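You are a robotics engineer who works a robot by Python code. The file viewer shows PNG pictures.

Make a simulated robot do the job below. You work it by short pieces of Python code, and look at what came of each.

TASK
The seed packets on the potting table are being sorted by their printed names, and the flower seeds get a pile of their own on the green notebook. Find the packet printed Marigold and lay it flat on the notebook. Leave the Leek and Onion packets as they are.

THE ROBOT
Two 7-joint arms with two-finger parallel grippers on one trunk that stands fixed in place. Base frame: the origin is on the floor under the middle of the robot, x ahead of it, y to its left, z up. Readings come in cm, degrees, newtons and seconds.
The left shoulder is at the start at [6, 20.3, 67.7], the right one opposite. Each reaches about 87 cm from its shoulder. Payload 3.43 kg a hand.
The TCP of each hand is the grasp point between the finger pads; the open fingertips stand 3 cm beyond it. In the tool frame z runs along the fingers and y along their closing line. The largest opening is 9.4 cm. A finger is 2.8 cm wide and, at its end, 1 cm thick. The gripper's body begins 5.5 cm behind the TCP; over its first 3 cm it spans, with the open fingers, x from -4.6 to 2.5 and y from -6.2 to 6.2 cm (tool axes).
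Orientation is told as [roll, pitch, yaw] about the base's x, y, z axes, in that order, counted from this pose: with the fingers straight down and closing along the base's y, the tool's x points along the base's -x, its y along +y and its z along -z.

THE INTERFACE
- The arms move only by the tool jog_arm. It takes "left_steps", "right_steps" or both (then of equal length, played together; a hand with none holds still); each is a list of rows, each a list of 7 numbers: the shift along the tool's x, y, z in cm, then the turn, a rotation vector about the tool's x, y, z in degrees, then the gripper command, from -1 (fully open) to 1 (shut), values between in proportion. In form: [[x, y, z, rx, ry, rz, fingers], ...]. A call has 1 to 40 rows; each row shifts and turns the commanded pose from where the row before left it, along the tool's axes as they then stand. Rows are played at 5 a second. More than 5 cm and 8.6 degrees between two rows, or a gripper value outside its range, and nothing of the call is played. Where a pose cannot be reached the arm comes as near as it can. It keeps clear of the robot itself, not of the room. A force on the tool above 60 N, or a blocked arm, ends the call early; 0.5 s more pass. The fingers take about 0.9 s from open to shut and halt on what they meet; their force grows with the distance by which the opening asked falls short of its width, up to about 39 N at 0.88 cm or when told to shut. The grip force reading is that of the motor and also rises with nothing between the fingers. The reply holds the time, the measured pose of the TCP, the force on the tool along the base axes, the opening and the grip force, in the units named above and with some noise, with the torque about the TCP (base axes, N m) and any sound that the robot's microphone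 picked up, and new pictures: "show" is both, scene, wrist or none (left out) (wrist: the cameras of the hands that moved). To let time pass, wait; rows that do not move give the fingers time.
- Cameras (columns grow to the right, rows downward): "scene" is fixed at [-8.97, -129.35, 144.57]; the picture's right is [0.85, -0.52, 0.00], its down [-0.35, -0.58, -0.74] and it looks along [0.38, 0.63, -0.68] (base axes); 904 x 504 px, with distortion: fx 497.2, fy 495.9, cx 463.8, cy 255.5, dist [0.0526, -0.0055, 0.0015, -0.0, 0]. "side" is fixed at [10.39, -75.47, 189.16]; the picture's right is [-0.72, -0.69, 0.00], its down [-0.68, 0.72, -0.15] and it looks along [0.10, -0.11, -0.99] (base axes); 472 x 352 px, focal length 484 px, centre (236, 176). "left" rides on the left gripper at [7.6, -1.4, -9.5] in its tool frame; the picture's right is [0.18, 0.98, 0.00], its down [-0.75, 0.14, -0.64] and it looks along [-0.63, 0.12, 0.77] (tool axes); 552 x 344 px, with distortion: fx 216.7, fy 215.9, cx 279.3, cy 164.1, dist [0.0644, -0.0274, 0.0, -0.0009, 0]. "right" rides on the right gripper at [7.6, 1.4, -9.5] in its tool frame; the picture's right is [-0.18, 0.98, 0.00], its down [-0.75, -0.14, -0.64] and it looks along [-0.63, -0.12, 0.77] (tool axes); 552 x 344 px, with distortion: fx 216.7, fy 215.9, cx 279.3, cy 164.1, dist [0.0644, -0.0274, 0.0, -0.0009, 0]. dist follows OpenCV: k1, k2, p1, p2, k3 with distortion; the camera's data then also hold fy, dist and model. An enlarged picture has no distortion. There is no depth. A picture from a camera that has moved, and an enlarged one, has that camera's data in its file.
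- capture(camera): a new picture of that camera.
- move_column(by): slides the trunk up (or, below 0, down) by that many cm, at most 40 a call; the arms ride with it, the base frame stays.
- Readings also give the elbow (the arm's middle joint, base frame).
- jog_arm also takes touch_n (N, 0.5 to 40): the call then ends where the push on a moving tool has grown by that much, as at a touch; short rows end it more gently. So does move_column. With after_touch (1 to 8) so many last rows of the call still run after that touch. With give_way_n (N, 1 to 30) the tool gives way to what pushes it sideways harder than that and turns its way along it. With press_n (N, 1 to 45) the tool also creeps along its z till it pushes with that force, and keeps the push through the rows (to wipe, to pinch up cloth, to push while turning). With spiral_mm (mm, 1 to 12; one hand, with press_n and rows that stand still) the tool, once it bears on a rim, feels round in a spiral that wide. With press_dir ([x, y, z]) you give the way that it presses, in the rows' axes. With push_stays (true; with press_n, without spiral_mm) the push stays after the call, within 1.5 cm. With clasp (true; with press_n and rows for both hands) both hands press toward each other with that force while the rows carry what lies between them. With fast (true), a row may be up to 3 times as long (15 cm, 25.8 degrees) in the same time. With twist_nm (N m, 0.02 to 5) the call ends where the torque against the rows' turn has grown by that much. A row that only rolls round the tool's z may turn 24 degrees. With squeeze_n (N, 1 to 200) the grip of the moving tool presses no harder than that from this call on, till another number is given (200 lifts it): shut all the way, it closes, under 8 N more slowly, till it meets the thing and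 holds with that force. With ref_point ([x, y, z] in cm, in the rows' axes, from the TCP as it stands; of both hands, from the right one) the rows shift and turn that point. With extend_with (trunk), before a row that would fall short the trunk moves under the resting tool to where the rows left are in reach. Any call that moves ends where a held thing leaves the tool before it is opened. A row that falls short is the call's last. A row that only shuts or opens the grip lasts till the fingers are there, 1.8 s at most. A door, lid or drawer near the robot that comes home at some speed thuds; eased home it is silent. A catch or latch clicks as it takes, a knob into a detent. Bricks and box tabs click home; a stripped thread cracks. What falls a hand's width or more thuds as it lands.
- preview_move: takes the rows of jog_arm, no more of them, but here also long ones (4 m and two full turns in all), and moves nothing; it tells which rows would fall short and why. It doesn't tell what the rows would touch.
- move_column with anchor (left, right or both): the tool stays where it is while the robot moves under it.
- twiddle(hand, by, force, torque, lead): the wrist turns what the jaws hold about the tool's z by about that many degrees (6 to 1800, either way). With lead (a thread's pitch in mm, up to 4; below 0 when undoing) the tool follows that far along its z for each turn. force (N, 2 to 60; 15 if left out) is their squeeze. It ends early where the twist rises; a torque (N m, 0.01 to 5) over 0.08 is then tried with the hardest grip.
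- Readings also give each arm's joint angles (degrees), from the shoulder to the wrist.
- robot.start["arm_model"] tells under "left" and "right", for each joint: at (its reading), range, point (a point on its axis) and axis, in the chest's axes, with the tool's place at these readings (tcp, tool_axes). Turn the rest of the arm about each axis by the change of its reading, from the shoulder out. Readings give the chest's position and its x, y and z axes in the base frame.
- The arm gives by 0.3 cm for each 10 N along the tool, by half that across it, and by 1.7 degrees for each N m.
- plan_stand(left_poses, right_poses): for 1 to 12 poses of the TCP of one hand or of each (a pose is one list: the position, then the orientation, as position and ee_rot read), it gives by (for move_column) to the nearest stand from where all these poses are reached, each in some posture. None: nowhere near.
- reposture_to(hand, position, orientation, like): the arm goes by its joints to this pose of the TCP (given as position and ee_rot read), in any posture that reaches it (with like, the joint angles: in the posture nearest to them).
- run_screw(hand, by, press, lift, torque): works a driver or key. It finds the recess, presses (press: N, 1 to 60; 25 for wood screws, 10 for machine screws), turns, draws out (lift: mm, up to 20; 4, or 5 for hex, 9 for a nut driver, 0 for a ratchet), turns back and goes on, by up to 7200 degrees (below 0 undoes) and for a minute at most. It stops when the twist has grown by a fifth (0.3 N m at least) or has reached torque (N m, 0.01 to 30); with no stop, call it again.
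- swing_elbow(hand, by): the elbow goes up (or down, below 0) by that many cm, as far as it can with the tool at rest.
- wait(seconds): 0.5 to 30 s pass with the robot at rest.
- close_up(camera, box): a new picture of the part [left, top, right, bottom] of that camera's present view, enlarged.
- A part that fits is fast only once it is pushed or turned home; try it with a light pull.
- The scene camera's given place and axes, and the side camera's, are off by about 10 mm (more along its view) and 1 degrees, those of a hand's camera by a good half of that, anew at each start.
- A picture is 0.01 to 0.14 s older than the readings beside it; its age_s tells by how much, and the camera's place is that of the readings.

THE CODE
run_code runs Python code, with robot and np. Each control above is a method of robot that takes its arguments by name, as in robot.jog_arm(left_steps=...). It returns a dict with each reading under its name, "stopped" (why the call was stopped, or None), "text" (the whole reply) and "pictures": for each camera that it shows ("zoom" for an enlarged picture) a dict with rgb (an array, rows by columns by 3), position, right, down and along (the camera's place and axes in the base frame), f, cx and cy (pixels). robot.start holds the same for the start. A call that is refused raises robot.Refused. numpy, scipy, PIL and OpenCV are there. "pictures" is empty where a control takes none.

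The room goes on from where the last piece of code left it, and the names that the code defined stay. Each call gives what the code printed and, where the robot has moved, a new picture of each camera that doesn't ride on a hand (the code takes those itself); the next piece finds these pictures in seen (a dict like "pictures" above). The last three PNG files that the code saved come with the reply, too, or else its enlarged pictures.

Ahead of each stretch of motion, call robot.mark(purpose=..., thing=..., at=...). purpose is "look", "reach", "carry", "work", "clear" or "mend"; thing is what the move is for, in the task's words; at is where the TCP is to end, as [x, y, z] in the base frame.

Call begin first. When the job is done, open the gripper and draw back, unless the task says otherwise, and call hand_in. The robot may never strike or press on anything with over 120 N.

Request:
begin()

```text
The code runs in /workdir/runs/start0.
clock: 0.0
left_position: [31.25, -1.96, 94.82]
left_ee_rot: [-0.1, 0.1, 0.0]
left_force: [0.1, 0.5, -1.1]
left_wrist_torque: [0.02, 0.03, 0.01]
left_width: 9.4
left_gripper_force: 0.0
left_joint angles: [-64.7, 17.0, -12.3, 70.1, -9.0, 109.1, 50.7]
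left_elbow: [12.41, 20.08, 101.75]
right_position: [25.73, -37.05, 98.15]
right_ee_rot: [0.0, 0.0, -0.1]
right_force: [0.4, 0.5, 0.2]
right_wrist_torque: [-0.02, -0.02, -0.01]
right_width: 9.38
right_gripper_force: 0.1
right_joint angles: [62.4, -22.4, 33.6, 73.6, -5.6, 115.2, -32.5]
right_elbow: [2.98, -22.02, 101.87]
trunk travel left (down, up): [-23.2, 1.8]
chest position: [-0.03, -0.05, 67.63]
chest axes: [[1.0, 0.0, -0.0012], [0.0, 1.0, 0.0008], [0.0012, -0.0008, 1.0]]
at 0 s; pictures: scene, side
```

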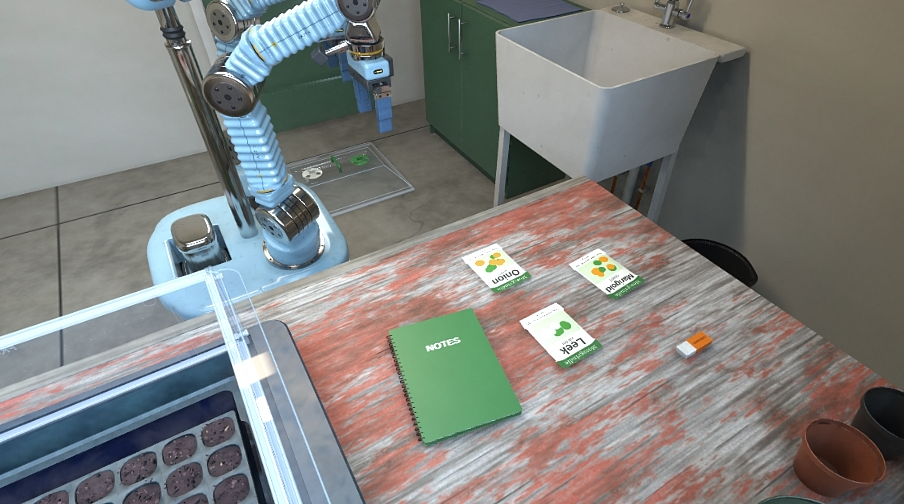

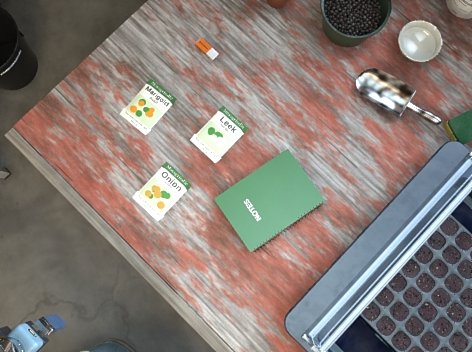

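```python
print(robot.start.keys())
for k,v in robot.start['pictures'].items():
    print(k,{a:b for a,b in v.items() if a!='rgb'})
print(robot.start['arm_model'])
z1=robot.close_up(camera='scene',box=[550,230,670,310])
z2=robot.close_up(camera='side',box=[105,65,195,145])
z3=robot.close_up(camera='scene',box=[370,220,670,460])
print(z1['text'])
print({a:b for a,b in z1['pictures']['zoom'].items() if a!='rgb'})
```

```text
dict_keys(['stopped', 'text', 'clock', 'left_position', 'left_ee_rot', 'left_force', 'left_wrist_torque', 'left_width', 'left_gripper_force', 'left_joint angles', 'left_elbow', 'right_position', 'right_ee_rot', 'right_force', 'right_wrist_torque', 'right_width', 'right_gripper_force', 'right_joint angles', 'right_elbow', 'trunk travel left (down, up)', 'chest position', 'chest axes', 'pictures', 'arm_model'])
scene {'position': array([  -8.97, -129.35,  144.57]), 'right': array([ 0.8532, -0.5216,  0.    ]), 'down': array([-0.3534, -0.5779, -0.7356]), 'along': array([ 0.3837,  0.6276, -0.6774]), 'f': 497.2, 'cx': 463.8, 'cy': 255.5, 'fy': 495.9, 'dist': array([ 0.0526, -0.0055,  0.0015, -0.    ,  0.    ]), 'model': 'radial', 'age_s': 0.037}
right {'position': array([ 18.19, -35.64, 107.58]), 'right': array([1.845e-01, 9.829e-01, 2.000e-04]), 'down': array([ 0.7535, -0.1416,  0.6419]), 'along': array([ 0.631 , -0.1183, -0.7667]), 'f': 216.7, 'cx': 279.3, 'cy': 164.1, 'fy': 215.9, 'dist': array([ 0.0644, -0.0274,  0.    , -0.0009,  0.    ]), 'model': 'radial', 'age_s': 0.016}
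left {'position': array([ 23.51,  -3.47, 104.2 ]), 'right': array([-1.832e-01,  9.831e-01,  4.000e-04]), 'down': array([0.7534, 0.1402, 0.6425]), 'along': array([ 0.6316,  0.118 , -0.7663]), 'f': 216.7, 'cx': 279.3, 'cy': 164.1, 'fy': 215.9, 'dist': array([ 0.0644, -0.0274,  0.    , -0.0009,  0.    ]), 'model': 'radial', 'age_s': 0.035}
side {'position': array([ 10.39, -75.47, 189.16]), 'right': array([-0.7237, -0.6901,  0.    ]), 'down': array([-0.6824,  0.7156, -0.1493]), 'along': array([ 0.103 , -0.1081, -0.9888]), 'f': 483.6, 'cx': 236.0, 'cy': 176.0, 'age_s': 0.026}
{'left': {'at': [-64.74, 17.05, -12.32, 70.06, -8.97, 109.08, 50.69], 'range': [[-129.0, 129.0], [-84.0, 118.0], [-147.0, 147.0], [2.0, 147.0], [-164.0, 164.0], [-115.0, 115.0], [-172.0, 172.0]], 'point': [[5.94, 14.77, -15.1], [5.92, 20.33, 0.1], [7.2, 21.15, 10.28], [12.34, 20.12, 34.01], [18.09, 13.99, 40.75], [30.98, -1.75, 47.83], [30.99, -1.76, 40.83]], 'axis': [[-0.0011, 0.3436, 0.9391], [0.9045, 0.4008, -0.1456], [-0.124, -0.0796, -0.9891], [0.7967, 0.5863, -0.147], [-0.5984, 0.7307, -0.3286], [0.7736, 0.6336, 0.0003], [-0.0014, 0.0012, 1.0]], 'slides': [False, False, False, False, False, False, False], 'tcp': [31.01, -1.78, 27.33], 'tool_axes': [[-1.0, -0.0002, -0.0014], [-0.0002, 1.0, -0.0012], [0.0014, -0.0012, -1.0]]}, 'right': {'at': [62.36, -22.44, 33.65, 73.57, -5.64, 115.16, -32.54], 'range': [[-129.0, 129.0], [-84.0, 118.0], [-147.0, 147.0], [2.0, 147.0], [-164.0, 164.0], [-115.0, 115.0], [-172.0, 172.0]], 'point': [[5.94, -14.69, -15.08], [5.92, -20.23, 0.13], [4.09, -20.21, 10.26], [2.9, -22.03, 34.46], [9.13, -26.43, 42.07], [25.56, -36.91, 51.26], [25.57, -36.92, 44.26]], 'axis': [[0.0011, 0.3422, -0.9397], [0.8857, 0.4359, 0.1598], [-0.1782, 0.0015, 0.984], [0.4998, 0.8616, 0.0892],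 [0.7626, -0.4865, 0.4264], [0.5377, 0.8431, 0.0002], [0.0012, -0.0005, -1.0]], 'slides': [False, False, False, False, False, False, False], 'tcp': [25.58, -36.92, 30.76], 'tool_axes': [[-1.0, -0.0002, -0.0012], [-0.0002, 1.0, -0.0005], [0.0012, -0.0005, -1.0]]}}
6.33 times; it has an f, cx and cy of its own
{'position': array([  -8.97, -129.35,  144.57]), 'right': array([ 0.8532, -0.5216,  0.    ]), 'down': array([-0.3534, -0.5779, -0.7356]), 'along': array([ 0.3837,  0.6276, -0.6774]), 'f': 3147.0, 'cx': -467.1, 'cy': 161.5, 'age_s': 0.037}
at 0 s; pictures: 002_zoom.png, 003_zoom.png, 004_zoom.png
```

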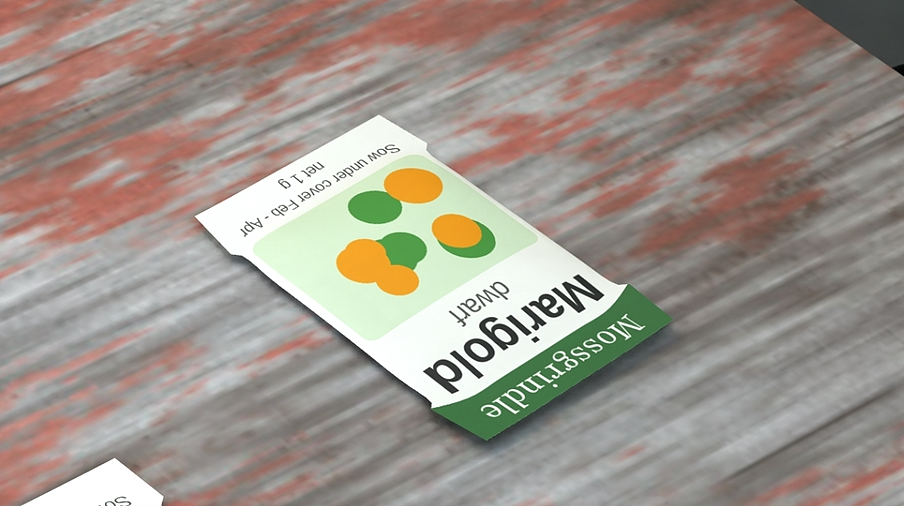

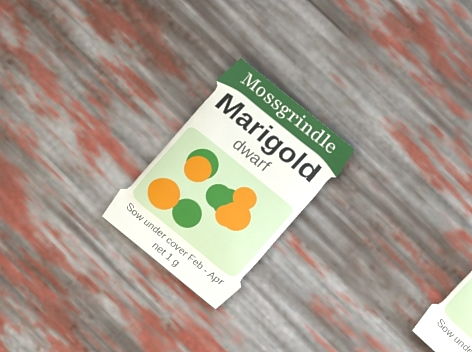

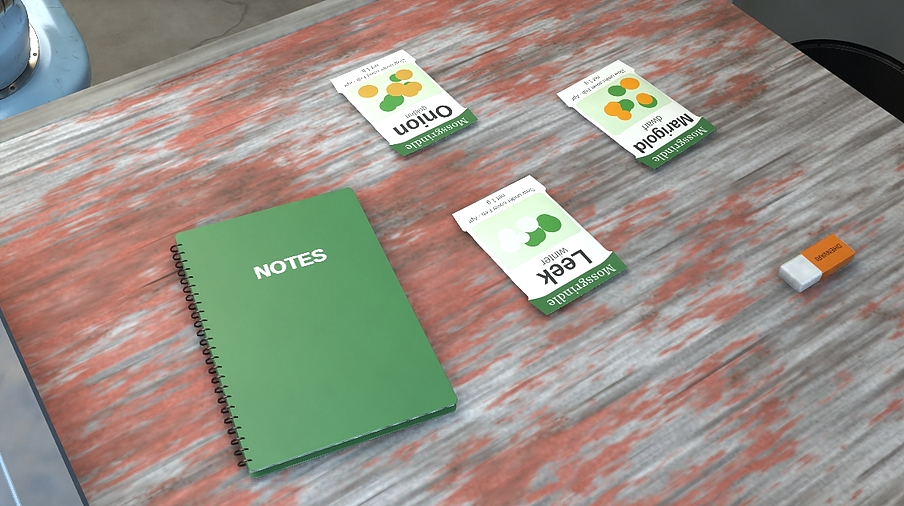

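```python
import cv2
from PIL import Image
from scipy.spatial.transform import Rotation as Rot
def ray(p,u,v):
    fy=p.get('fy',p['f'])
    if 'dist' in p and p['dist'] is not None:
        K=np.array([[p['f'],0,p['cx']],[0,fy,p['cy']],[0,0,1]])
        x,y=cv2.undistortPoints(np.array([[[u,v]]],float),K,np.array(p['dist'],float))[0,0]
    else:
        x=(u-p['cx'])/p['f'];y=(v-p['cy'])/fy
    d=x*np.array(p['right'])+y*np.array(p['down'])+np.array(p['along'])
    return np.array(p['position'],float),d/np.linalg.norm(d)
def tri(*rs):
    A=np.zeros((3,3));b=np.zeros(3)
    for o,d in rs:
        M=np.eye(3)-np.outer(d,d);A+=M;b+=M@o
    X=np.linalg.solve(A,b)
    return X,[round(float(np.linalg.norm(np.cross(X-o,d))),2) for o,d in rs]
def onz(p,u,v,z):
    o,d=ray(p,u,v);return o+d*(z-o[2])/d[2]
def proj(p,X):
    q=np.array(X)-p['position'];c=np.array([q@p['right'],q@p['down'],q@p['along']])
    fy=p.get('fy',p['f'])
    K=np.array([[p['f'],0,p['cx']],[0,fy,p['cy']],[0,0,1]])
    return cv2.projectPoints(c[None],np.zeros(3),np.zeros(3),K,np.array(p.get('dist',np.zeros(5)),float))[0].ravel()
np.set_printoptions(precision=2,suppress=True)
A=z1['pictures']['zoom'];B=z2['pictures']['zoom'];C=z3['pictures']['zoom']
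ca=[(379,115),(195,217),(486,440),(672,320)]
cb=[(102,216),(216,308),(353,150),(239,58)]
for a,b in zip(ca,cb):
    print(tri(ray(A,*a),ray(B,*b)))
z4=robot.close_up(camera='side',box=[190,140,350,260]);D=z4['pictures']['zoom']
z5=robot.close_up(camera='scene',box=[350,295,600,455]);E=z5['pictures']['zoom']
r=robot.capture(camera='right');Image.fromarray(r['pictures']['right']['rgb']).save('r.png')
Image.fromarray(D['rgb']).save('d.png');Image.fromarray(E['rgb']).save('e.png')
```

```text
(array([ 52.61, -79.53,  77.76]), [0.37, 0.37])
(array([ 44.5 , -80.17,  77.85]), [0.35, 0.35])
(array([ 45.45, -91.57,  77.84]), [0.46, 0.46])
(array([ 53.56, -90.95,  77.88]), [0.42, 0.42])
at 0 s; pictures: r.png, d.png, e.png
```

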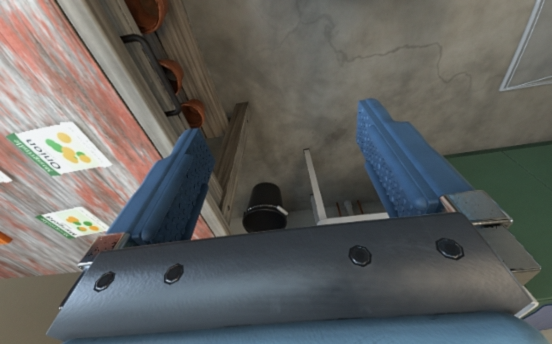

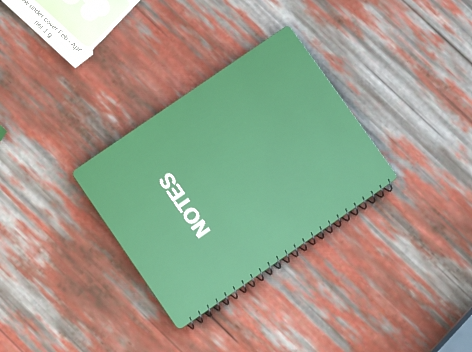

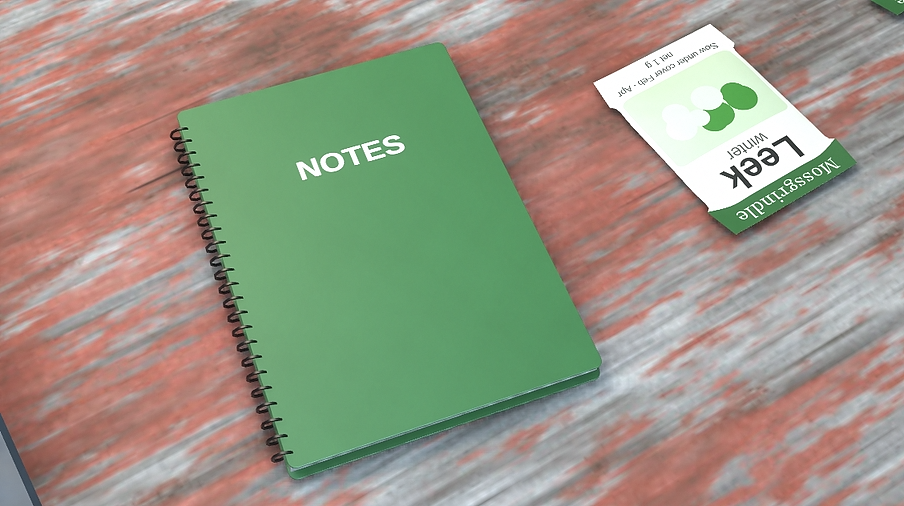

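```python
ce=[(441,41),(176,108),(289,473),(604,364)]
cd=[(72,171),(178,331),(398,180),(290,23)]
for a,b in zip(ce,cd):
    print(tri(ray(E,*a),ray(D,*b)))
print('leek',tri(ray(E,593,83),ray(D,78,67)))
print('body')
for a,b in [((426,151),(130,189)),((241,254),(240,280)),((432,402),(331,177)),((614,285),(217,88))]:
    print(tri(ray(A,*a),ray(B,*b)))
z6=robot.close_up(camera='right',box=[20,190,120,252]);F=z6['pictures']['zoom']
z7=robot.close_up(camera='right',box=[0,110,125,188]);G=z7['pictures']['zoom']
z8=robot.close_up(camera='scene',box=[585,265,655,305]);H=z8['pictures']['zoom']
for yaw in (-85,95):
  print(robot.plan_stand(right_poses=[[49,-85.5,79.5,0,0,yaw],[49,-85.5,88,0,0,yaw],[16,-86,81,0,0,yaw]])['text'])
```

```text
(array([ 22.21, -80.45,  78.63]), [0.26, 0.26])
(array([  7.74, -77.16,  78.7 ]), [0.28, 0.28])
(array([  3.35, -97.7 ,  77.91]), [0.39, 0.39])
(array([  17.99, -100.97,   78.71]), [0.4, 0.4])
leek (array([ 27.78, -86.84,  78.08]), [0.37, 0.37])
body
(array([ 52.57, -81.64,  77.87]), [0.39, 0.39])
(array([ 44.66, -82.14,  77.83]), [0.34, 0.34])
(array([ 45.24, -89.65,  77.8 ]), [0.43, 0.43])
(array([ 53.27, -88.93,  77.78]), [0.43, 0.43])
by: None
by: None
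at 0 s; pictures: scene, side, 008_zoom.png, 009_zoom.png, 010_zoom.png
```

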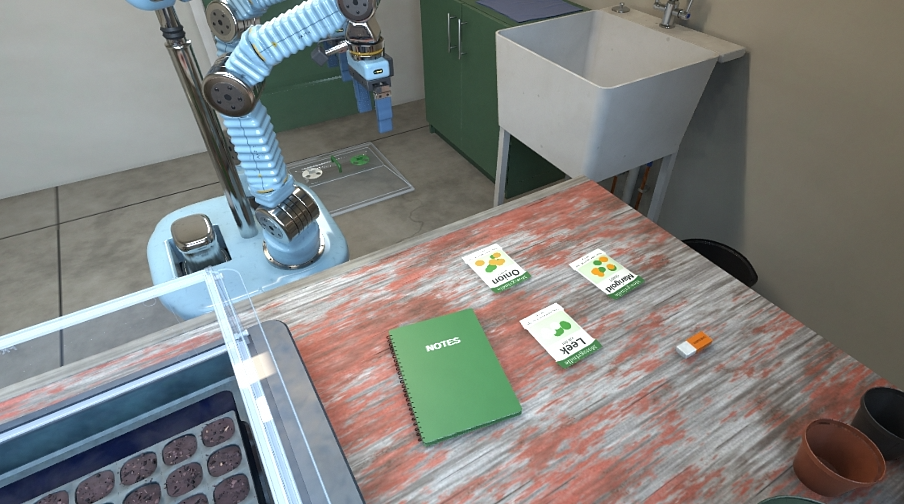

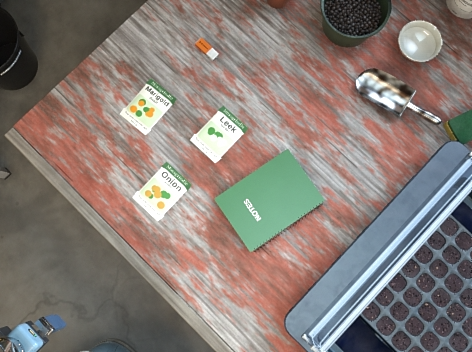

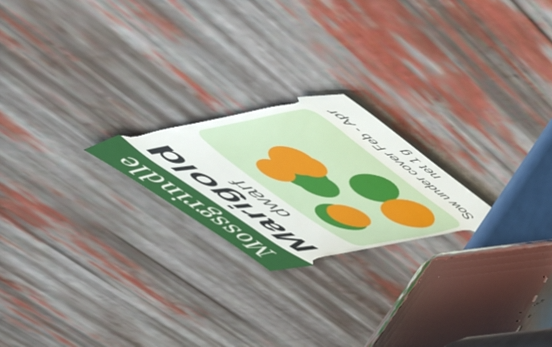

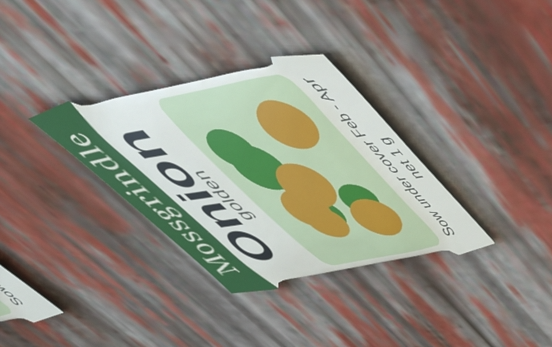

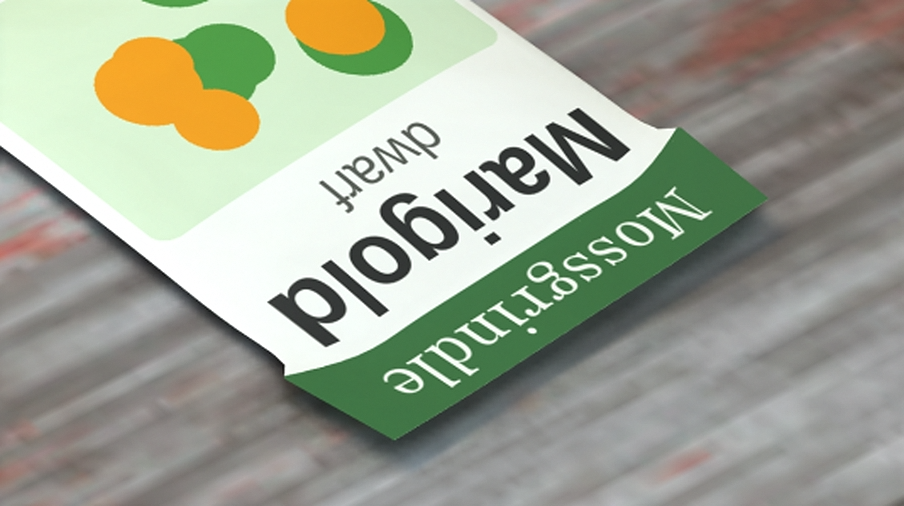

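```python
from scipy.optimize import least_squares
M=robot.start['arm_model']['right']
P=np.array(M['point']);AX=np.array(M['axis']);AX/=np.linalg.norm(AX,axis=1)[:,None];Q0=np.array(M['at']);RG=np.array(M['range'])
chest=np.array(robot.start['chest position']);CA=np.array(robot.start['chest axes']).T
def fk(q,dz=0):
    R=np.eye(3);t=np.zeros(3);pts=[]
    for i in range(7):
        pts.append(R@P[i]+t)
        Ri=Rot.from_rotvec(AX[i]*np.radians(q[i]-Q0[i])).as_matrix()
        t=R@(P[i]-Ri@P[i])+t;R=R@Ri
    c=chest+[0,0,dz]
    return CA@(R@np.array(M['tcp'])+t)+c, CA@R@np.array(M['tool_axes']).T, np.array(pts)@CA.T+c
R0=np.diag([-1.,1,-1])
def Rof(rpy): return Rot.from_euler('xyz',rpy,degrees=True).as_matrix()@R0
def rpyof(R): return Rot.from_matrix(R@R0.T).as_euler('xyz',degrees=True)
def ik(p,R,q0,dz=0,w=0.002):
    def f(q):
        a,b,_=fk(q,dz)
        return np.r_[a-p,Rot.from_matrix(b@R.T).as_rotvec()*30,w*(q-q0)]
    s=least_squares(f,np.clip(q0,RG[:,0]+.1,RG[:,1]-.1),bounds=(RG[:,0],RG[:,1]))
    return s.x,np.linalg.norm(s.fun[:6])
print(Rof([0,50,95]))
for e in (2,10,20,30,40):
    q=Q0.copy();q[3]=e;pts=fk(q)[2];print(e,np.linalg.norm(pts[5]-pts[1]))
for th in (45,50,55,60):
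  for back in (0,1.5,3):
    R=Rof([0,th,95]);u=np.array([np.cos(np.radians(95)),np.sin(np.radians(95)),0])
    p=np.array([49,-85.5,77.4])+u*back-R@[-1.0,0,3]
    q,e=ik(p,R,np.array([45,-60,0,20,0,50,90.]),1.8)
    print(th,back,p,q,round(e,2),np.linalg.norm(p-20.5*R[:,2]-fk(q,1.8)[2][1]).round(1))
S=seen['scene'];T=seen['side']
print('corner',tri(ray(S,583,177),ray(T,5,133)))
print([onz(T,*a,77.3) for a in [(5,133),(110,245),(210,350)]])
z9=robot.close_up(camera='scene',box=[325,40,425,140])
z10=robot.close_up(camera='right',box=[330,80,490,230])
z11=robot.close_up(camera='side',box=[0,295,76,352])
```

```text
[[ 0.06 -1.    0.07]
 [-0.64 -0.09 -0.76]
 [ 0.77  0.   -0.64]]
2 66.11542127261166
10 66.3842329561627
20 66.26614636532301
30 65.64452577031875
40 64.5241248905227
45 0 [ 48.88 -84.09  80.23] [  18.28   65.11 -122.59   54.44   89.96   60.66  172.  ] 7.47 69.4
45 1.5 [ 48.75 -82.6   80.23] [  16.41   66.04 -124.23   56.81   89.96   61.92  172.  ] 6.93 68.2
45 3 [ 48.62 -81.1   80.23] [  14.56   67.05 -125.86   59.21   89.95   63.17  172.  ] 6.41 67.1
50 0 [ 48.86 -83.85  80.09] [  16.69   66.62 -122.62   56.89   89.95   55.75  172.  ] 6.51 67.8
50 1.5 [ 48.72 -82.36  80.09] [  14.75   67.63 -124.21   59.4    89.95   56.93  172.  ] 6.0 66.6
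50 3 [ 48.59 -80.86  80.09] [  12.83   68.71 -125.79   61.93   89.95   58.09  172.  ] 5.52 65.5
55 0 [ 48.84 -83.62  79.94] [  15.12   68.19 -122.37   59.37   89.95   50.49  172.  ] 5.61 66.2
55 1.5 [ 48.71 -82.13  79.94] [  13.11   69.27 -123.9    62.01   89.95   51.56  172.  ] 5.14 65.1
55 3 [ 48.57 -80.63  79.94] [  11.13   70.41 -125.4    64.66   89.94   52.63  172.  ] 4.71 64.0
60 0 [ 48.82 -83.41  79.77] [  13.6    69.78 -121.8    61.81   89.94   44.86  172.  ] 4.8 64.8
60 1.5 [ 48.69 -81.92  79.77] [  11.52   70.9  -123.25   64.56   89.94   45.81  172.  ] 4.37 63.7
60 3 [ 48.56 -80.42  79.77] [   9.49   72.09 -124.66   67.29   89.94   46.76  172.  ] 3.97 62.5
corner (array([ 69.22, -57.19,  76.4 ]), [0.05, 0.05])
[array([ 68.8 , -57.36,  77.3 ]), array([ 31.9 , -56.22,  77.3 ]), array([ -0.73, -55.46,  77.3 ])]
at 0 s; pictures: 014_zoom.png, 015_zoom.png, 016_zoom.png
```

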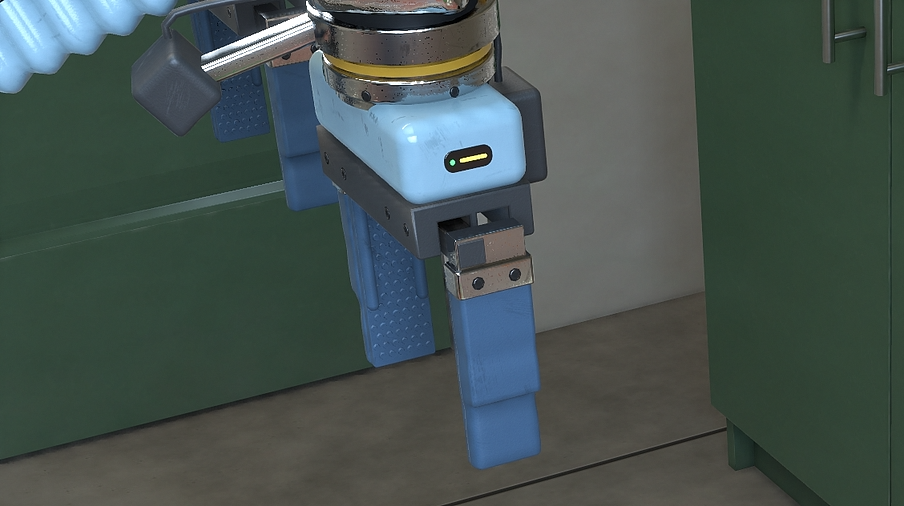

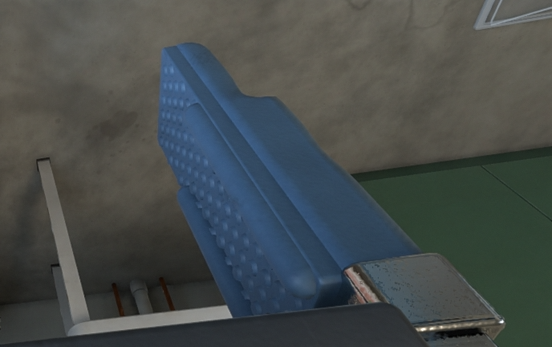

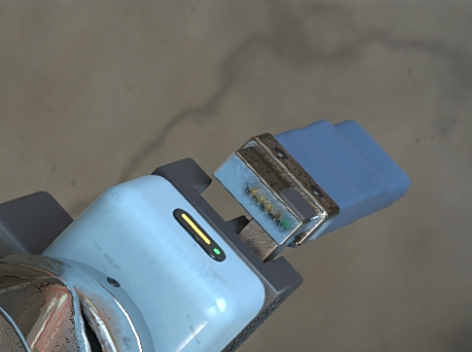

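```python
rng=np.random.default_rng(0)
def allik(p,R,dz,n=25):
    out=[]
    for i in range(n):
        q0=Q0+rng.normal(0,25,7);q0[6]=-150+rng.normal(0,10);q0[3]=30
        q,e=ik(p,R,np.clip(q0,RG[:,0]+1,RG[:,1]-1),dz,w=0.0005)
        out.append((round(e,2),q))
    return sorted(out,key=lambda a:(a[0],-fk(a[1],dz)[2][3][2]))
for th in (50,55,60):
  for back in (0,1.5,3):
    R=Rof([0,th,95]);u=np.array([np.cos(np.radians(95)),np.sin(np.radians(95)),0])
    p=np.array([49,-85.5,77.4])+u*back-R@[-1.0,0,3]
    o=allik(p,R,1.8,6)
    print(th,back,p)
    for e,q in o[:2]: print('   ',e,q,fk(q,1.8)[2][3],fk(q,1.8)[2][5])
for yaw in (95,78,65):
    R=Rof([0,55,yaw]);p=np.array([13,-87.5,78.7])-R@[-1.0,0,3]
    o=allik(p,R,1.8,6)
    print(yaw,p)
    for e,q in o[:3]: print('   ',e,q,fk(q,1.8)[2][3],fk(q,1.8)[2][5])
# hand camera vs. fixed ones
for f_,a,b in [((343,95),(195,217),(216,308)),((84,150),(486,440),(353,150)),((272,270),(672,320),(239,58))]:
    print(tri(ray(F,*f_),ray(A,*a)),tri(ray(F,*f_),ray(B,*b)),tri(ray(F,*f_),ray(A,*a),ray(B,*b)))
```

```text
50 0 [ 48.86 -83.85  80.09]
    1.14 [  41.94   49.17    2.07   12.66  -48.71   63.43 -138.61] [ 27.07 -44.73  81.56] [ 46.64 -67.33  92.67]
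    1.14 [  42.61   49.21    7.25   12.66  -53.62   63.85 -138.23] [ 27.07 -44.73  81.56] [ 46.64 -67.33  92.67]
50 1.5 [ 48.72 -82.36  80.09]
    0.18 [  42.18   49.07   12.58   12.67  -59.28   66.15 -137.38] [ 27.37 -44.34  81.82] [ 47.22 -66.57  93.17]
    0.18 [  42.22   49.08   12.86   12.67  -59.54   66.18 -137.37] [ 27.37 -44.34  81.82] [ 47.22 -66.57  93.17]
50 3 [ 48.59 -80.86  80.09]
    0.0 [  33.2    40.45  -20.09   31.55  -34.81   56.7  -133.05] [ 26.01 -42.25  86.95] [ 47.23 -65.21  93.26]
    0.0 [  34.9    40.11  -14.55   31.55  -39.67   57.45 -131.87] [ 25.71 -42.54  86.93] [ 47.23 -65.21  93.26]
55 0 [ 48.84 -83.62  79.94]
    0.0 [  38.12   46.28  -14.12   21.33  -40.36   55.99 -133.58] [ 26.78 -43.99  83.41] [ 47.38 -66.89  91.69]
    0.0 [  38.16   46.27  -13.89   21.32  -40.57   56.02 -133.55] [ 26.77 -44.    83.41] [ 47.38 -66.89  91.69]
55 1.5 [ 48.71 -82.13  79.94]
    0.0 [  36.     39.34  -11.62   35.52  -48.54   52.18 -125.85] [ 25.3 -42.7  87.2] [ 47.25 -65.39  91.69]
    0.0 [  28.5    41.42  -34.61   35.52  -27.68   48.66 -131.66] [ 26.83 -41.32  87.14] [ 47.25 -65.39  91.69]
55 3 [ 48.57 -80.63  79.94]
    0.0 [  33.69   35.35  -12.37   43.76  -52.08   50.45 -120.96] [ 24.39 -41.64  89.34] [ 47.12 -63.9   91.69]
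    0.0 [  36.61   35.08   -5.54   43.76  -57.32   51.95 -119.6 ] [ 23.9  -42.17  89.22] [ 47.11 -63.9   91.69]
60 0 [ 48.82 -83.41  79.77]
    0.0 [  31.5    40.59  -25.66   38.07  -43.1    44.65 -123.08] [ 26.23 -41.93  87.1 ] [ 47.27 -65.72  90.01]
    0.0 [  30.81   40.81  -27.72   38.07  -41.17   44.29 -123.65] [ 26.39 -41.8   87.09] [ 47.27 -65.72  90.01]
60 1.5 [ 48.69 -81.92  79.77]
    0.0 [  32.85   36.    -15.63   45.76  -56.87   45.51 -115.3 ] [ 24.69 -41.59  89.12] [ 47.14 -64.22  90.01]
    0.0 [  38.74   35.46   -2.21   45.76  -67.04   48.82 -112.89] [ 23.65 -42.69  88.86] [ 47.14 -64.22  90.01]
60 3 [ 48.56 -80.42  79.77]
    0.0 [  34.65   32.55   -7.98   51.93  -66.32   47.18 -109.34] [ 23.3  -41.41  90.55] [ 47.01 -62.73  90.01]
    0.0 [  36.59   32.44   -4.09   51.93  -68.93   48.23 -108.76] [ 22.98 -41.76  90.45] [ 47.01 -62.73  90.01]
95 [ 12.84 -85.62  81.24]
    0.0 [  86.59    4.79    5.36   83.15  -14.89   17.66 -166.81] [  6.62 -37.96  99.16] [ 11.38 -68.89  92.99]
    0.0 [  92.9     4.87   12.29   83.15  -17.24   17.82 -164.99] [  6.34 -38.    99.14] [ 11.38 -68.89  92.99]
    0.0 [  93.07    4.87   12.48   83.15  -17.3    17.82 -164.94] [  6.33 -38.    99.14] [ 11.38 -68.89  92.99]
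78 [ 13.39 -85.66  81.24]
    0.0 [  56.92    7.8   -19.67   79.69  -49.     29.87 -121.49] [  9.26 -38.75  98.49] [ 16.89 -69.23  92.99]
    0.0 [  73.37    7.41   -0.54   79.69  -54.15   31.73 -118.61] [  8.16 -39.03  98.42] [ 16.89 -69.23  92.99]
    0.0 [  81.99    7.5     9.43   79.69  -56.59   32.72 -117.33] [  7.61 -39.19  98.35] [ 16.89 -69.23  92.99]
65 [ 13.8  -85.79  81.24]
    0.0 [  50.19   12.97  -24.43   72.78  -53.47   43.13 -108.61] [ 11.74 -40.29  97.04] [ 20.9  -70.57  92.99]
    0.0 [  63.     12.16   -7.76   72.78  -59.24   45.73 -106.15] [ 10.34 -40.74  96.97] [ 20.9  -70.57  92.99]
    0.0 [  71.47   12.09    3.08   72.78  -62.58   47.4  -104.86] [  9.5  -41.04  96.87] [ 20.9  -70.57  92.99]
(array([ 45.03, -80.51,  78.57]), [0.59, 0.59]) (array([ 44.3 , -79.69,  79.46]), [0.62, 0.62]) (array([ 44.6 , -80.24,  78.63]), [0.87, 0.51, 0.68])
(array([ 45.89, -92.03,  78.78]), [0.56, 0.56]) (array([ 45.07, -90.84,  79.69]), [0.61, 0.61]) (array([ 45.44, -91.62,  78.8 ]), [0.87, 0.57, 0.79])
(array([ 54.08, -91.28,  78.76]), [0.66, 0.66]) (array([ 53.12, -90.19,  79.72]), [0.65, 0.65]) (array([ 53.57, -90.95,  78.79]), [0.96, 0.6, 0.76])
at 0 s; pictures: none, as the robot has not moved
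```

```python
from scipy.spatial.transform import Slerp
last=robot.start
def cur(): return np.array(last['right_position'],float),Rof(last['right_ee_rot'])
def rows_from(poses,g,start=None):
    p,R=start if start is not None else cur();rows=[]
    gs=np.broadcast_to(g,len(poses))
    for (p2,R2),gi in zip(poses,gs):
        rows.append([float(x) for x in np.r_[R.T@(p2-p),Rot.from_matrix(R.T@R2).as_rotvec(degrees=True),gi]]);p,R=p2,R2
    return rows
def line(a,b,n,ease=True):
    sl=Slerp([0,1],Rot.from_matrix([a[1],b[1]]));out=[]
    for i in range(1,n+1):
        t=i/n;s=(1-np.cos(np.pi*t))/2 if ease else t
        out.append((a[0]+(b[0]-a[0])*s,sl(s).as_matrix()))
    return out
Rg=Rof([0,55,94.7])
pre=(np.array([48.3,-76.5,86.5]),Rg)
poses=line(cur(),pre,22)
rows=rows_from(poses,-1)
print(np.abs(np.array(rows)).max(0), max(np.linalg.norm(r[:3]) for r in rows), max(np.linalg.norm(r[3:6]) for r in rows))
q=Q0.copy()
for p,R in poses:
    q,e=ik(p,R,q,0,w=0.005);print(p,q,round(e,2))
full=poses+line(pre,(np.array([48.8,-82.6,80.3]),Rg),4,False)
print(robot.preview_move(right_steps=rows_from(full,-1))['text'])
print(robot.plan_stand(right_poses=[[48.8,-82.6,80.3,0,55,94.7],[48.3,-76.5,86.5,0,55,94.7],[13.4,-85.7,81.2,0,55,78]])['text'])
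```

```text
[0.82 2.94 1.98 3.21 2.95 6.17 1.  ] 3.3386632625411368 7.557161684036258
[ 25.84 -37.25  98.09] [ 62.44 -22.02  34.02  73.73  -6.15 114.7  -32.72] 0.0
[ 26.19 -37.85  97.91] [ 62.49 -20.94  34.83  73.25  -7.67 114.51 -33.78] 0.0
[ 26.75 -38.83  97.62] [ 62.55 -19.15  36.18  72.44 -10.22 114.22 -35.5 ] 0.0
[ 27.52 -40.18  97.23] [ 62.58 -16.68  38.06  71.33 -13.84 113.86 -37.81] 0.0
[ 28.49 -41.87  96.73] [ 62.49 -13.56  40.39  69.95 -18.58 113.48 -40.64] 0.0
[ 29.62 -43.86  96.14] [ 62.08  -9.82  43.02  68.34 -24.46 113.15 -43.96] 0.0
[ 30.91 -46.11  95.47] [ 61.11  -5.59  45.55  66.57 -31.41 112.88 -47.83] 0.0
[ 32.33 -48.58  94.74] [ 59.5   -1.1   47.5   64.7  -39.11 112.51 -52.48] 0.0
[ 33.84 -51.22  93.97] [ 57.49   3.3   48.56  62.82 -46.99 111.72 -58.06] 0.0
[ 35.41 -53.97  93.15] [ 55.51   7.37  48.77  60.96 -54.53 110.16 -64.48] 0.0
[ 37.02 -56.77  92.33] [ 53.83  11.04  48.38  59.17 -61.35 107.69 -71.37] 0.0
[ 38.62 -59.58  91.5 ] [ 52.58  14.34  47.65  57.42 -67.3  104.37 -78.32] 0.0
[ 40.19 -62.33  90.68] [ 51.75  17.34  46.8   55.67 -72.38 100.42 -85.07] 0.0
[ 41.7  -64.97  89.91] [ 51.26  20.12  45.96  53.85 -76.63  96.08 -91.46] 0.0
[ 43.12 -67.44  89.18] [ 50.99  22.72  45.2   51.91 -80.14  91.62 -97.41] 0.0
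[ 44.41 -69.69  88.51] [  50.84   25.15   44.55   49.8   -83.     87.27 -102.89] 0.0
[ 45.54 -71.68  87.92] [  50.73   27.43   44.04   47.55  -85.25   83.25 -107.87] 0.0
[ 46.51 -73.37  87.42] [  50.59   29.5    43.66   45.23  -86.96   79.74 -112.29] 0.0
[ 47.28 -74.72  87.03] [  50.41   31.28   43.4    43.03  -88.19   76.88 -116.03] 0.0
[ 47.84 -75.7   86.74] [  50.22   32.68   43.24   41.15  -89.     74.77 -118.92] 0.0
[ 48.19 -76.3   86.56] [  50.07   33.59   43.17   39.88  -89.46   73.48 -120.76] 0.0
[ 48.3 -76.5  86.5] [  50.01   33.9    43.15   39.42  -89.6    73.05 -121.4 ] 0.0
every row is in reach
by: None
at 0 s; pictures: scene, side
```

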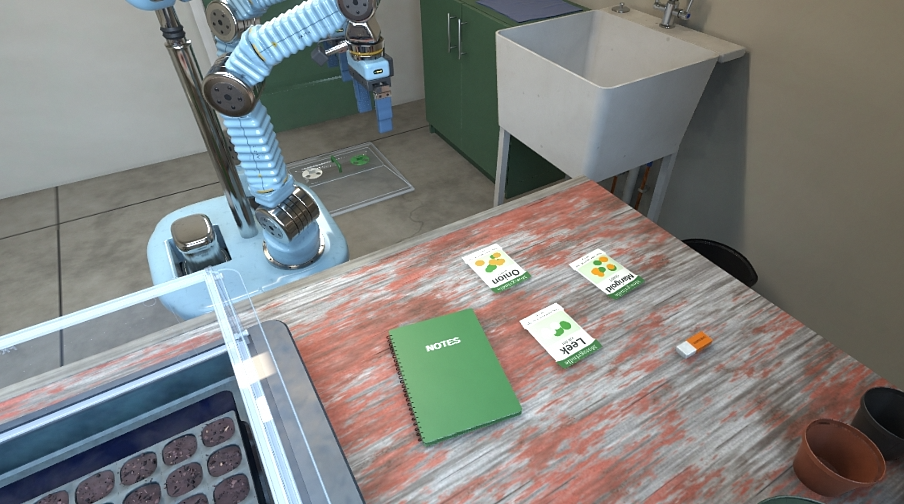

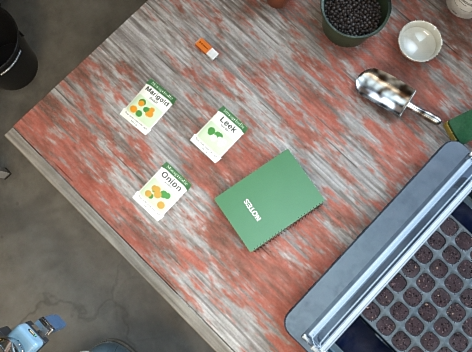

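```python
for th,y in [(55,-83.6),(55,-84.6),(50,-82.6),(50,-83.8),(58,-83.6)]:
    R=Rof([0,th,94.7])
    full=poses+line(pre,(np.array([48.8,y,80.5]),R),3,False)
    print(th,y,robot.preview_move(right_steps=rows_from(full,-1))['text'])
g=(np.array([48.8,-82.6,80.5]),Rg)
up=(np.array([46,-80.5,86]),Rg)
ov=(np.array([13.4,-85,86]),Rof([0,55,78]))
dn=(np.array([13.4,-85,81.5]),Rof([0,55,78]))
full=poses+line(pre,g,3,False)+line(g,up,2,False)+line(up,ov,8,False)+line(ov,dn,2,False)
print(robot.preview_move(right_steps=rows_from(full,-1))['text'])
start_right=robot.capture(camera='right')['pictures']['right']
F2=robot.close_up(camera='right',box=[0,60,180,280])['pictures']['zoom']
SZ=robot.close_up(camera='scene',box=[380,170,780,420])['pictures']['zoom']
TZ=robot.close_up(camera='side',box=[60,30,300,230])['pictures']['zoom']
```

```text
55 -83.6 right hand would fall short: row 25 (row 25: the arm is stretched; short by 1.8 cm and 0.0 degrees; no clear posture reaches the last pose from here; it does with the tool turned by [-20.0, -14.0, 17.0] degrees about the base axes; with extend_with the robot looks for a place from which the rows are in reach)
55 -84.6 right hand would fall short: row 25 (row 25: the arm is stretched; short by 3.3 cm and 0.0 degrees; no clear posture reaches the last pose from here; it does with the tool turned by [-20.0, -14.0, 17.0] degrees about the base axes; with extend_with the robot looks for a place from which the rows are in reach)
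50 -82.6 right hand would fall short: row 25 (row 25: the arm is stretched; short by 2.6 cm and 2.0 degrees; no clear posture reaches the last pose from here; it does with the tool turned by [-20.0, -15.0, 16.0] degrees about the base axes; with extend_with the robot looks for a place from which the rows are in reach)
50 -83.8 right hand would fall short: row 24, 25 (row 24: the arm is stretched; short by 1.5 cm and 1.0 degrees; no clear posture reaches the last pose from here; it does with the tool turned by [-20.0, -15.0, 16.0] degrees about the base axes; with extend_with the robot looks for a place from which the rows are in reach)
58 -83.6 every row is in reach
every row is in reach
at 0 s; pictures: scene, side, 027_zoom.png, 028_zoom.png, 029_zoom.png
```

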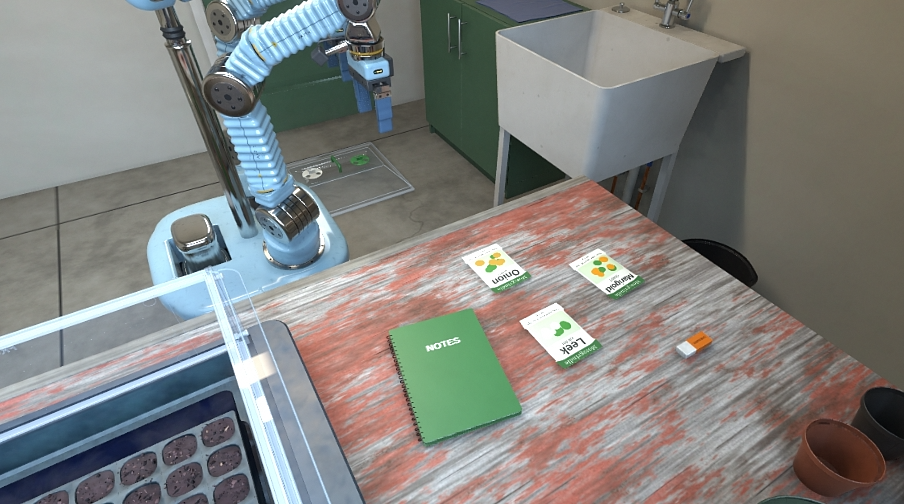

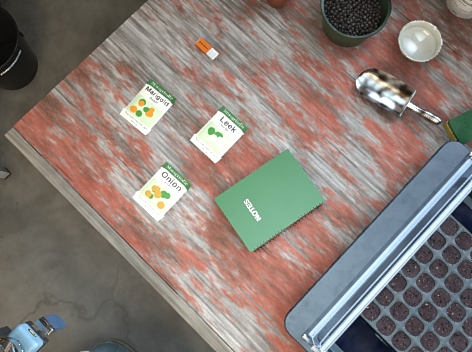

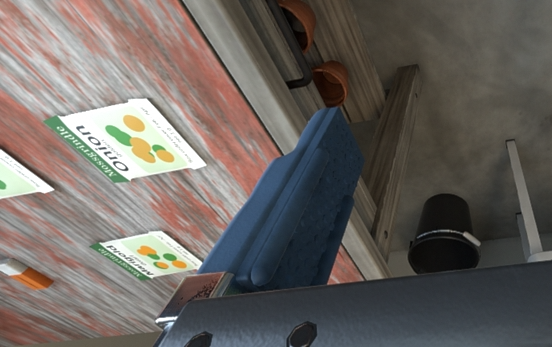

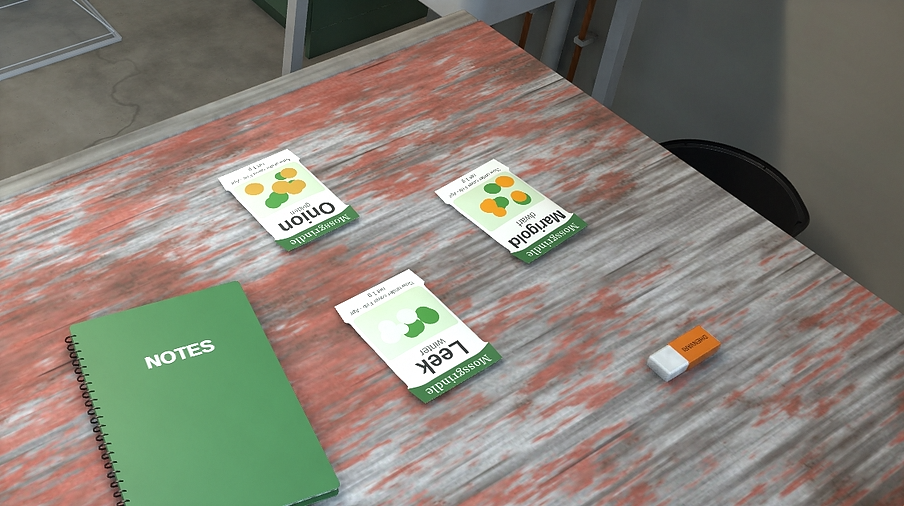

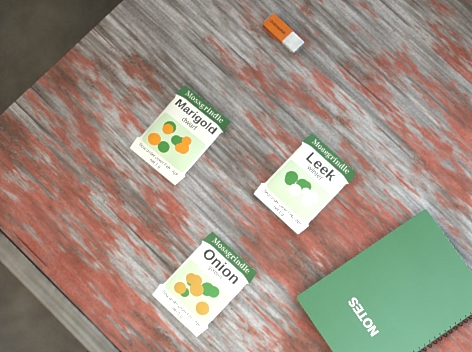

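```python
Rg=Rof([0,57,94.7])
pre=(np.array([48.4,-78.0,86.5]),Rg)
robot.mark(purpose='reach',thing='Marigold packet',at=[48.4,-78.0,86.5])
last=robot.move_column(by=1.8);print(last['text'])
rows=rows_from(line(cur(),pre,22),-1)
pv=robot.preview_move(right_steps=rows)['text'];print(pv)
if 'every row' in pv:
    last=robot.jog_arm(right_steps=rows,show='wrist');print(last['text'])
    W1=robot.capture(camera='right')['pictures']['right'];L1=last
    Image.fromarray(W1['rgb']).resize((1104,688),Image.LANCZOS).save('w1.png')
```

```text
clock: 1.0
left_position: [31.2, -1.9, 96.48]
left_ee_rot: [0.0, 0.1, 0.0]
left_force: [0.3, 0.5, -0.7]
left_wrist_torque: [0.0, 0.01, -0.02]
left_width: 9.4
left_gripper_force: 0.1
left_joint angles: [-64.8, 17.1, -12.4, 70.0, -8.9, 109.2, 50.7]
left_elbow: [12.62, 20.16, 103.44]
right_position: [25.78, -37.06, 99.87]
right_ee_rot: [0.0, 0.0, -0.1]
right_force: [0.1, 0.3, -0.3]
right_wrist_torque: [0.0, -0.01, 0.01]
right_width: 9.38
right_gripper_force: 0.1
right_joint angles: [62.5, -22.4, 33.7, 73.5, -5.6, 115.3, -32.6]
right_elbow: [2.63, -22.19, 103.6]
trunk travel left (down, up): [-25.0, 0.0]
chest position: [-0.01, -0.15, 69.27]
chest axes: [[1.0, 0.0, -0.0012], [0.0, 1.0, 0.0008], [0.0012, -0.0008, 1.0]]
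every row is in reach
clock: 6.8
left_position: [31.2, -1.93, 96.51]
left_ee_rot: [0.0, 0.1, 0.0]
left_force: [-0.2, 0.2, -0.1]
left_wrist_torque: [0.03, -0.01, 0.0]
left_width: 9.4
left_gripper_force: 0.0
left_joint angles: [-64.8, 16.9, -12.3, 70.2, -9.0, 109.1, 50.7]
left_elbow: [12.48, 19.98, 103.49]
right_position: [48.51, -77.97, 86.6]
right_ee_rot: [0.2, 56.8, 95.1]
right_force: [0.2, 0.7, 0.0]
right_wrist_torque: [-0.03, 0.01, 0.03]
right_width: 9.38
right_gripper_force: 0.1
right_joint angles: [53.1, 34.2, 44.9, 42.5, -92.3, 70.3, -118.8]
right_elbow: [20.97, -44.25, 89.58]
right joints allow a turn about the tool's z of: [290.0, -50.0]
trunk travel left (down, up): [-25.0, 0.0]
chest position: [0.14, -0.08, 69.34]
chest axes: [[1.0, 0.0, -0.0018], [0.0, 1.0, 0.0018], [0.0018, -0.0018, 1.0]]
at 7 s; pictures: scene, side, w1.png
```

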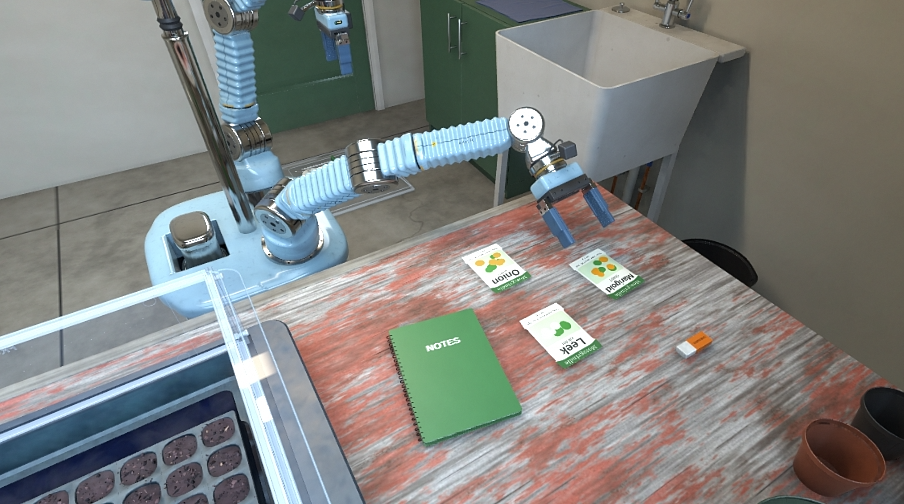

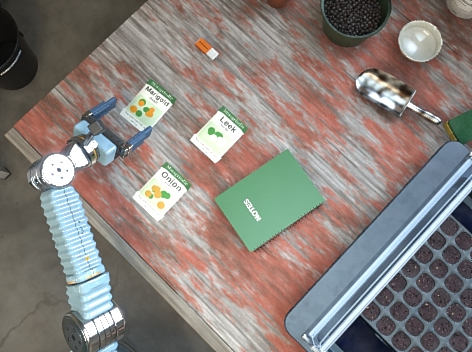

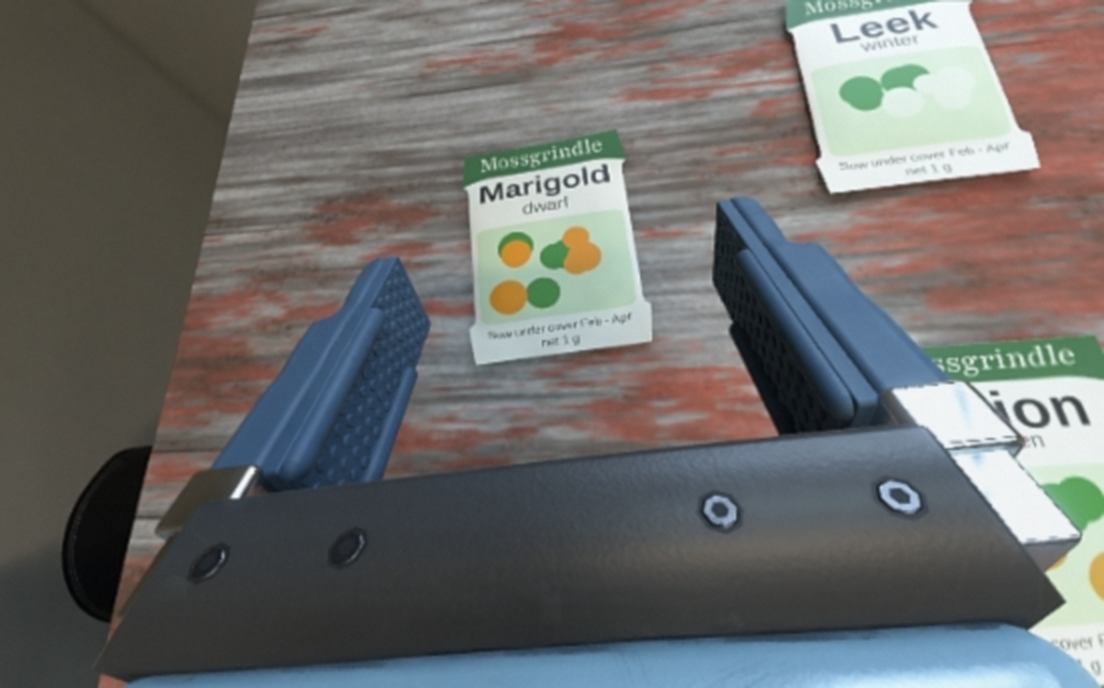

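```python
A2=robot.close_up(camera='scene',box=[520,190,670,305])['pictures']['zoom']
B2=robot.close_up(camera='side',box=[75,72,185,162])['pictures']['zoom']
W2=robot.close_up(camera='right',box=[170,50,390,190])['pictures']['zoom']
p,R=cur()
for nm,c in (('A2',A2),('B2',B2),('W2',W2)):
    print(nm,c['rgb'].shape,[proj(c,p+R@[x,y,3]) for y in(-4.7,4.7) for x in (1.2,-1.2)])
    Image.fromarray(c['rgb']).resize((c['rgb'].shape[1]*2,c['rgb'].shape[0]*2),Image.LANCZOS).save(nm+'.png')
```

```text
A2 (506, 904, 3) [array([526.77, 125.1 ]), array([494.64, 146.03]), array([372.63, 208.99]), array([342.63, 228.91])]
B2 (352, 472, 3) [array([163.94,  93.37]), array([157.91, 121.5 ]), array([290.52, 194.22]), array([282.29, 220.88])]
W2 (347, 552, 3) [array([ 91.21, 192.44]), array([123.66, 262.43]), array([452.77, 131.05]), array([450.57, 212.6 ])]
at 7 s; pictures: A2.png, B2.png, W2.png
```

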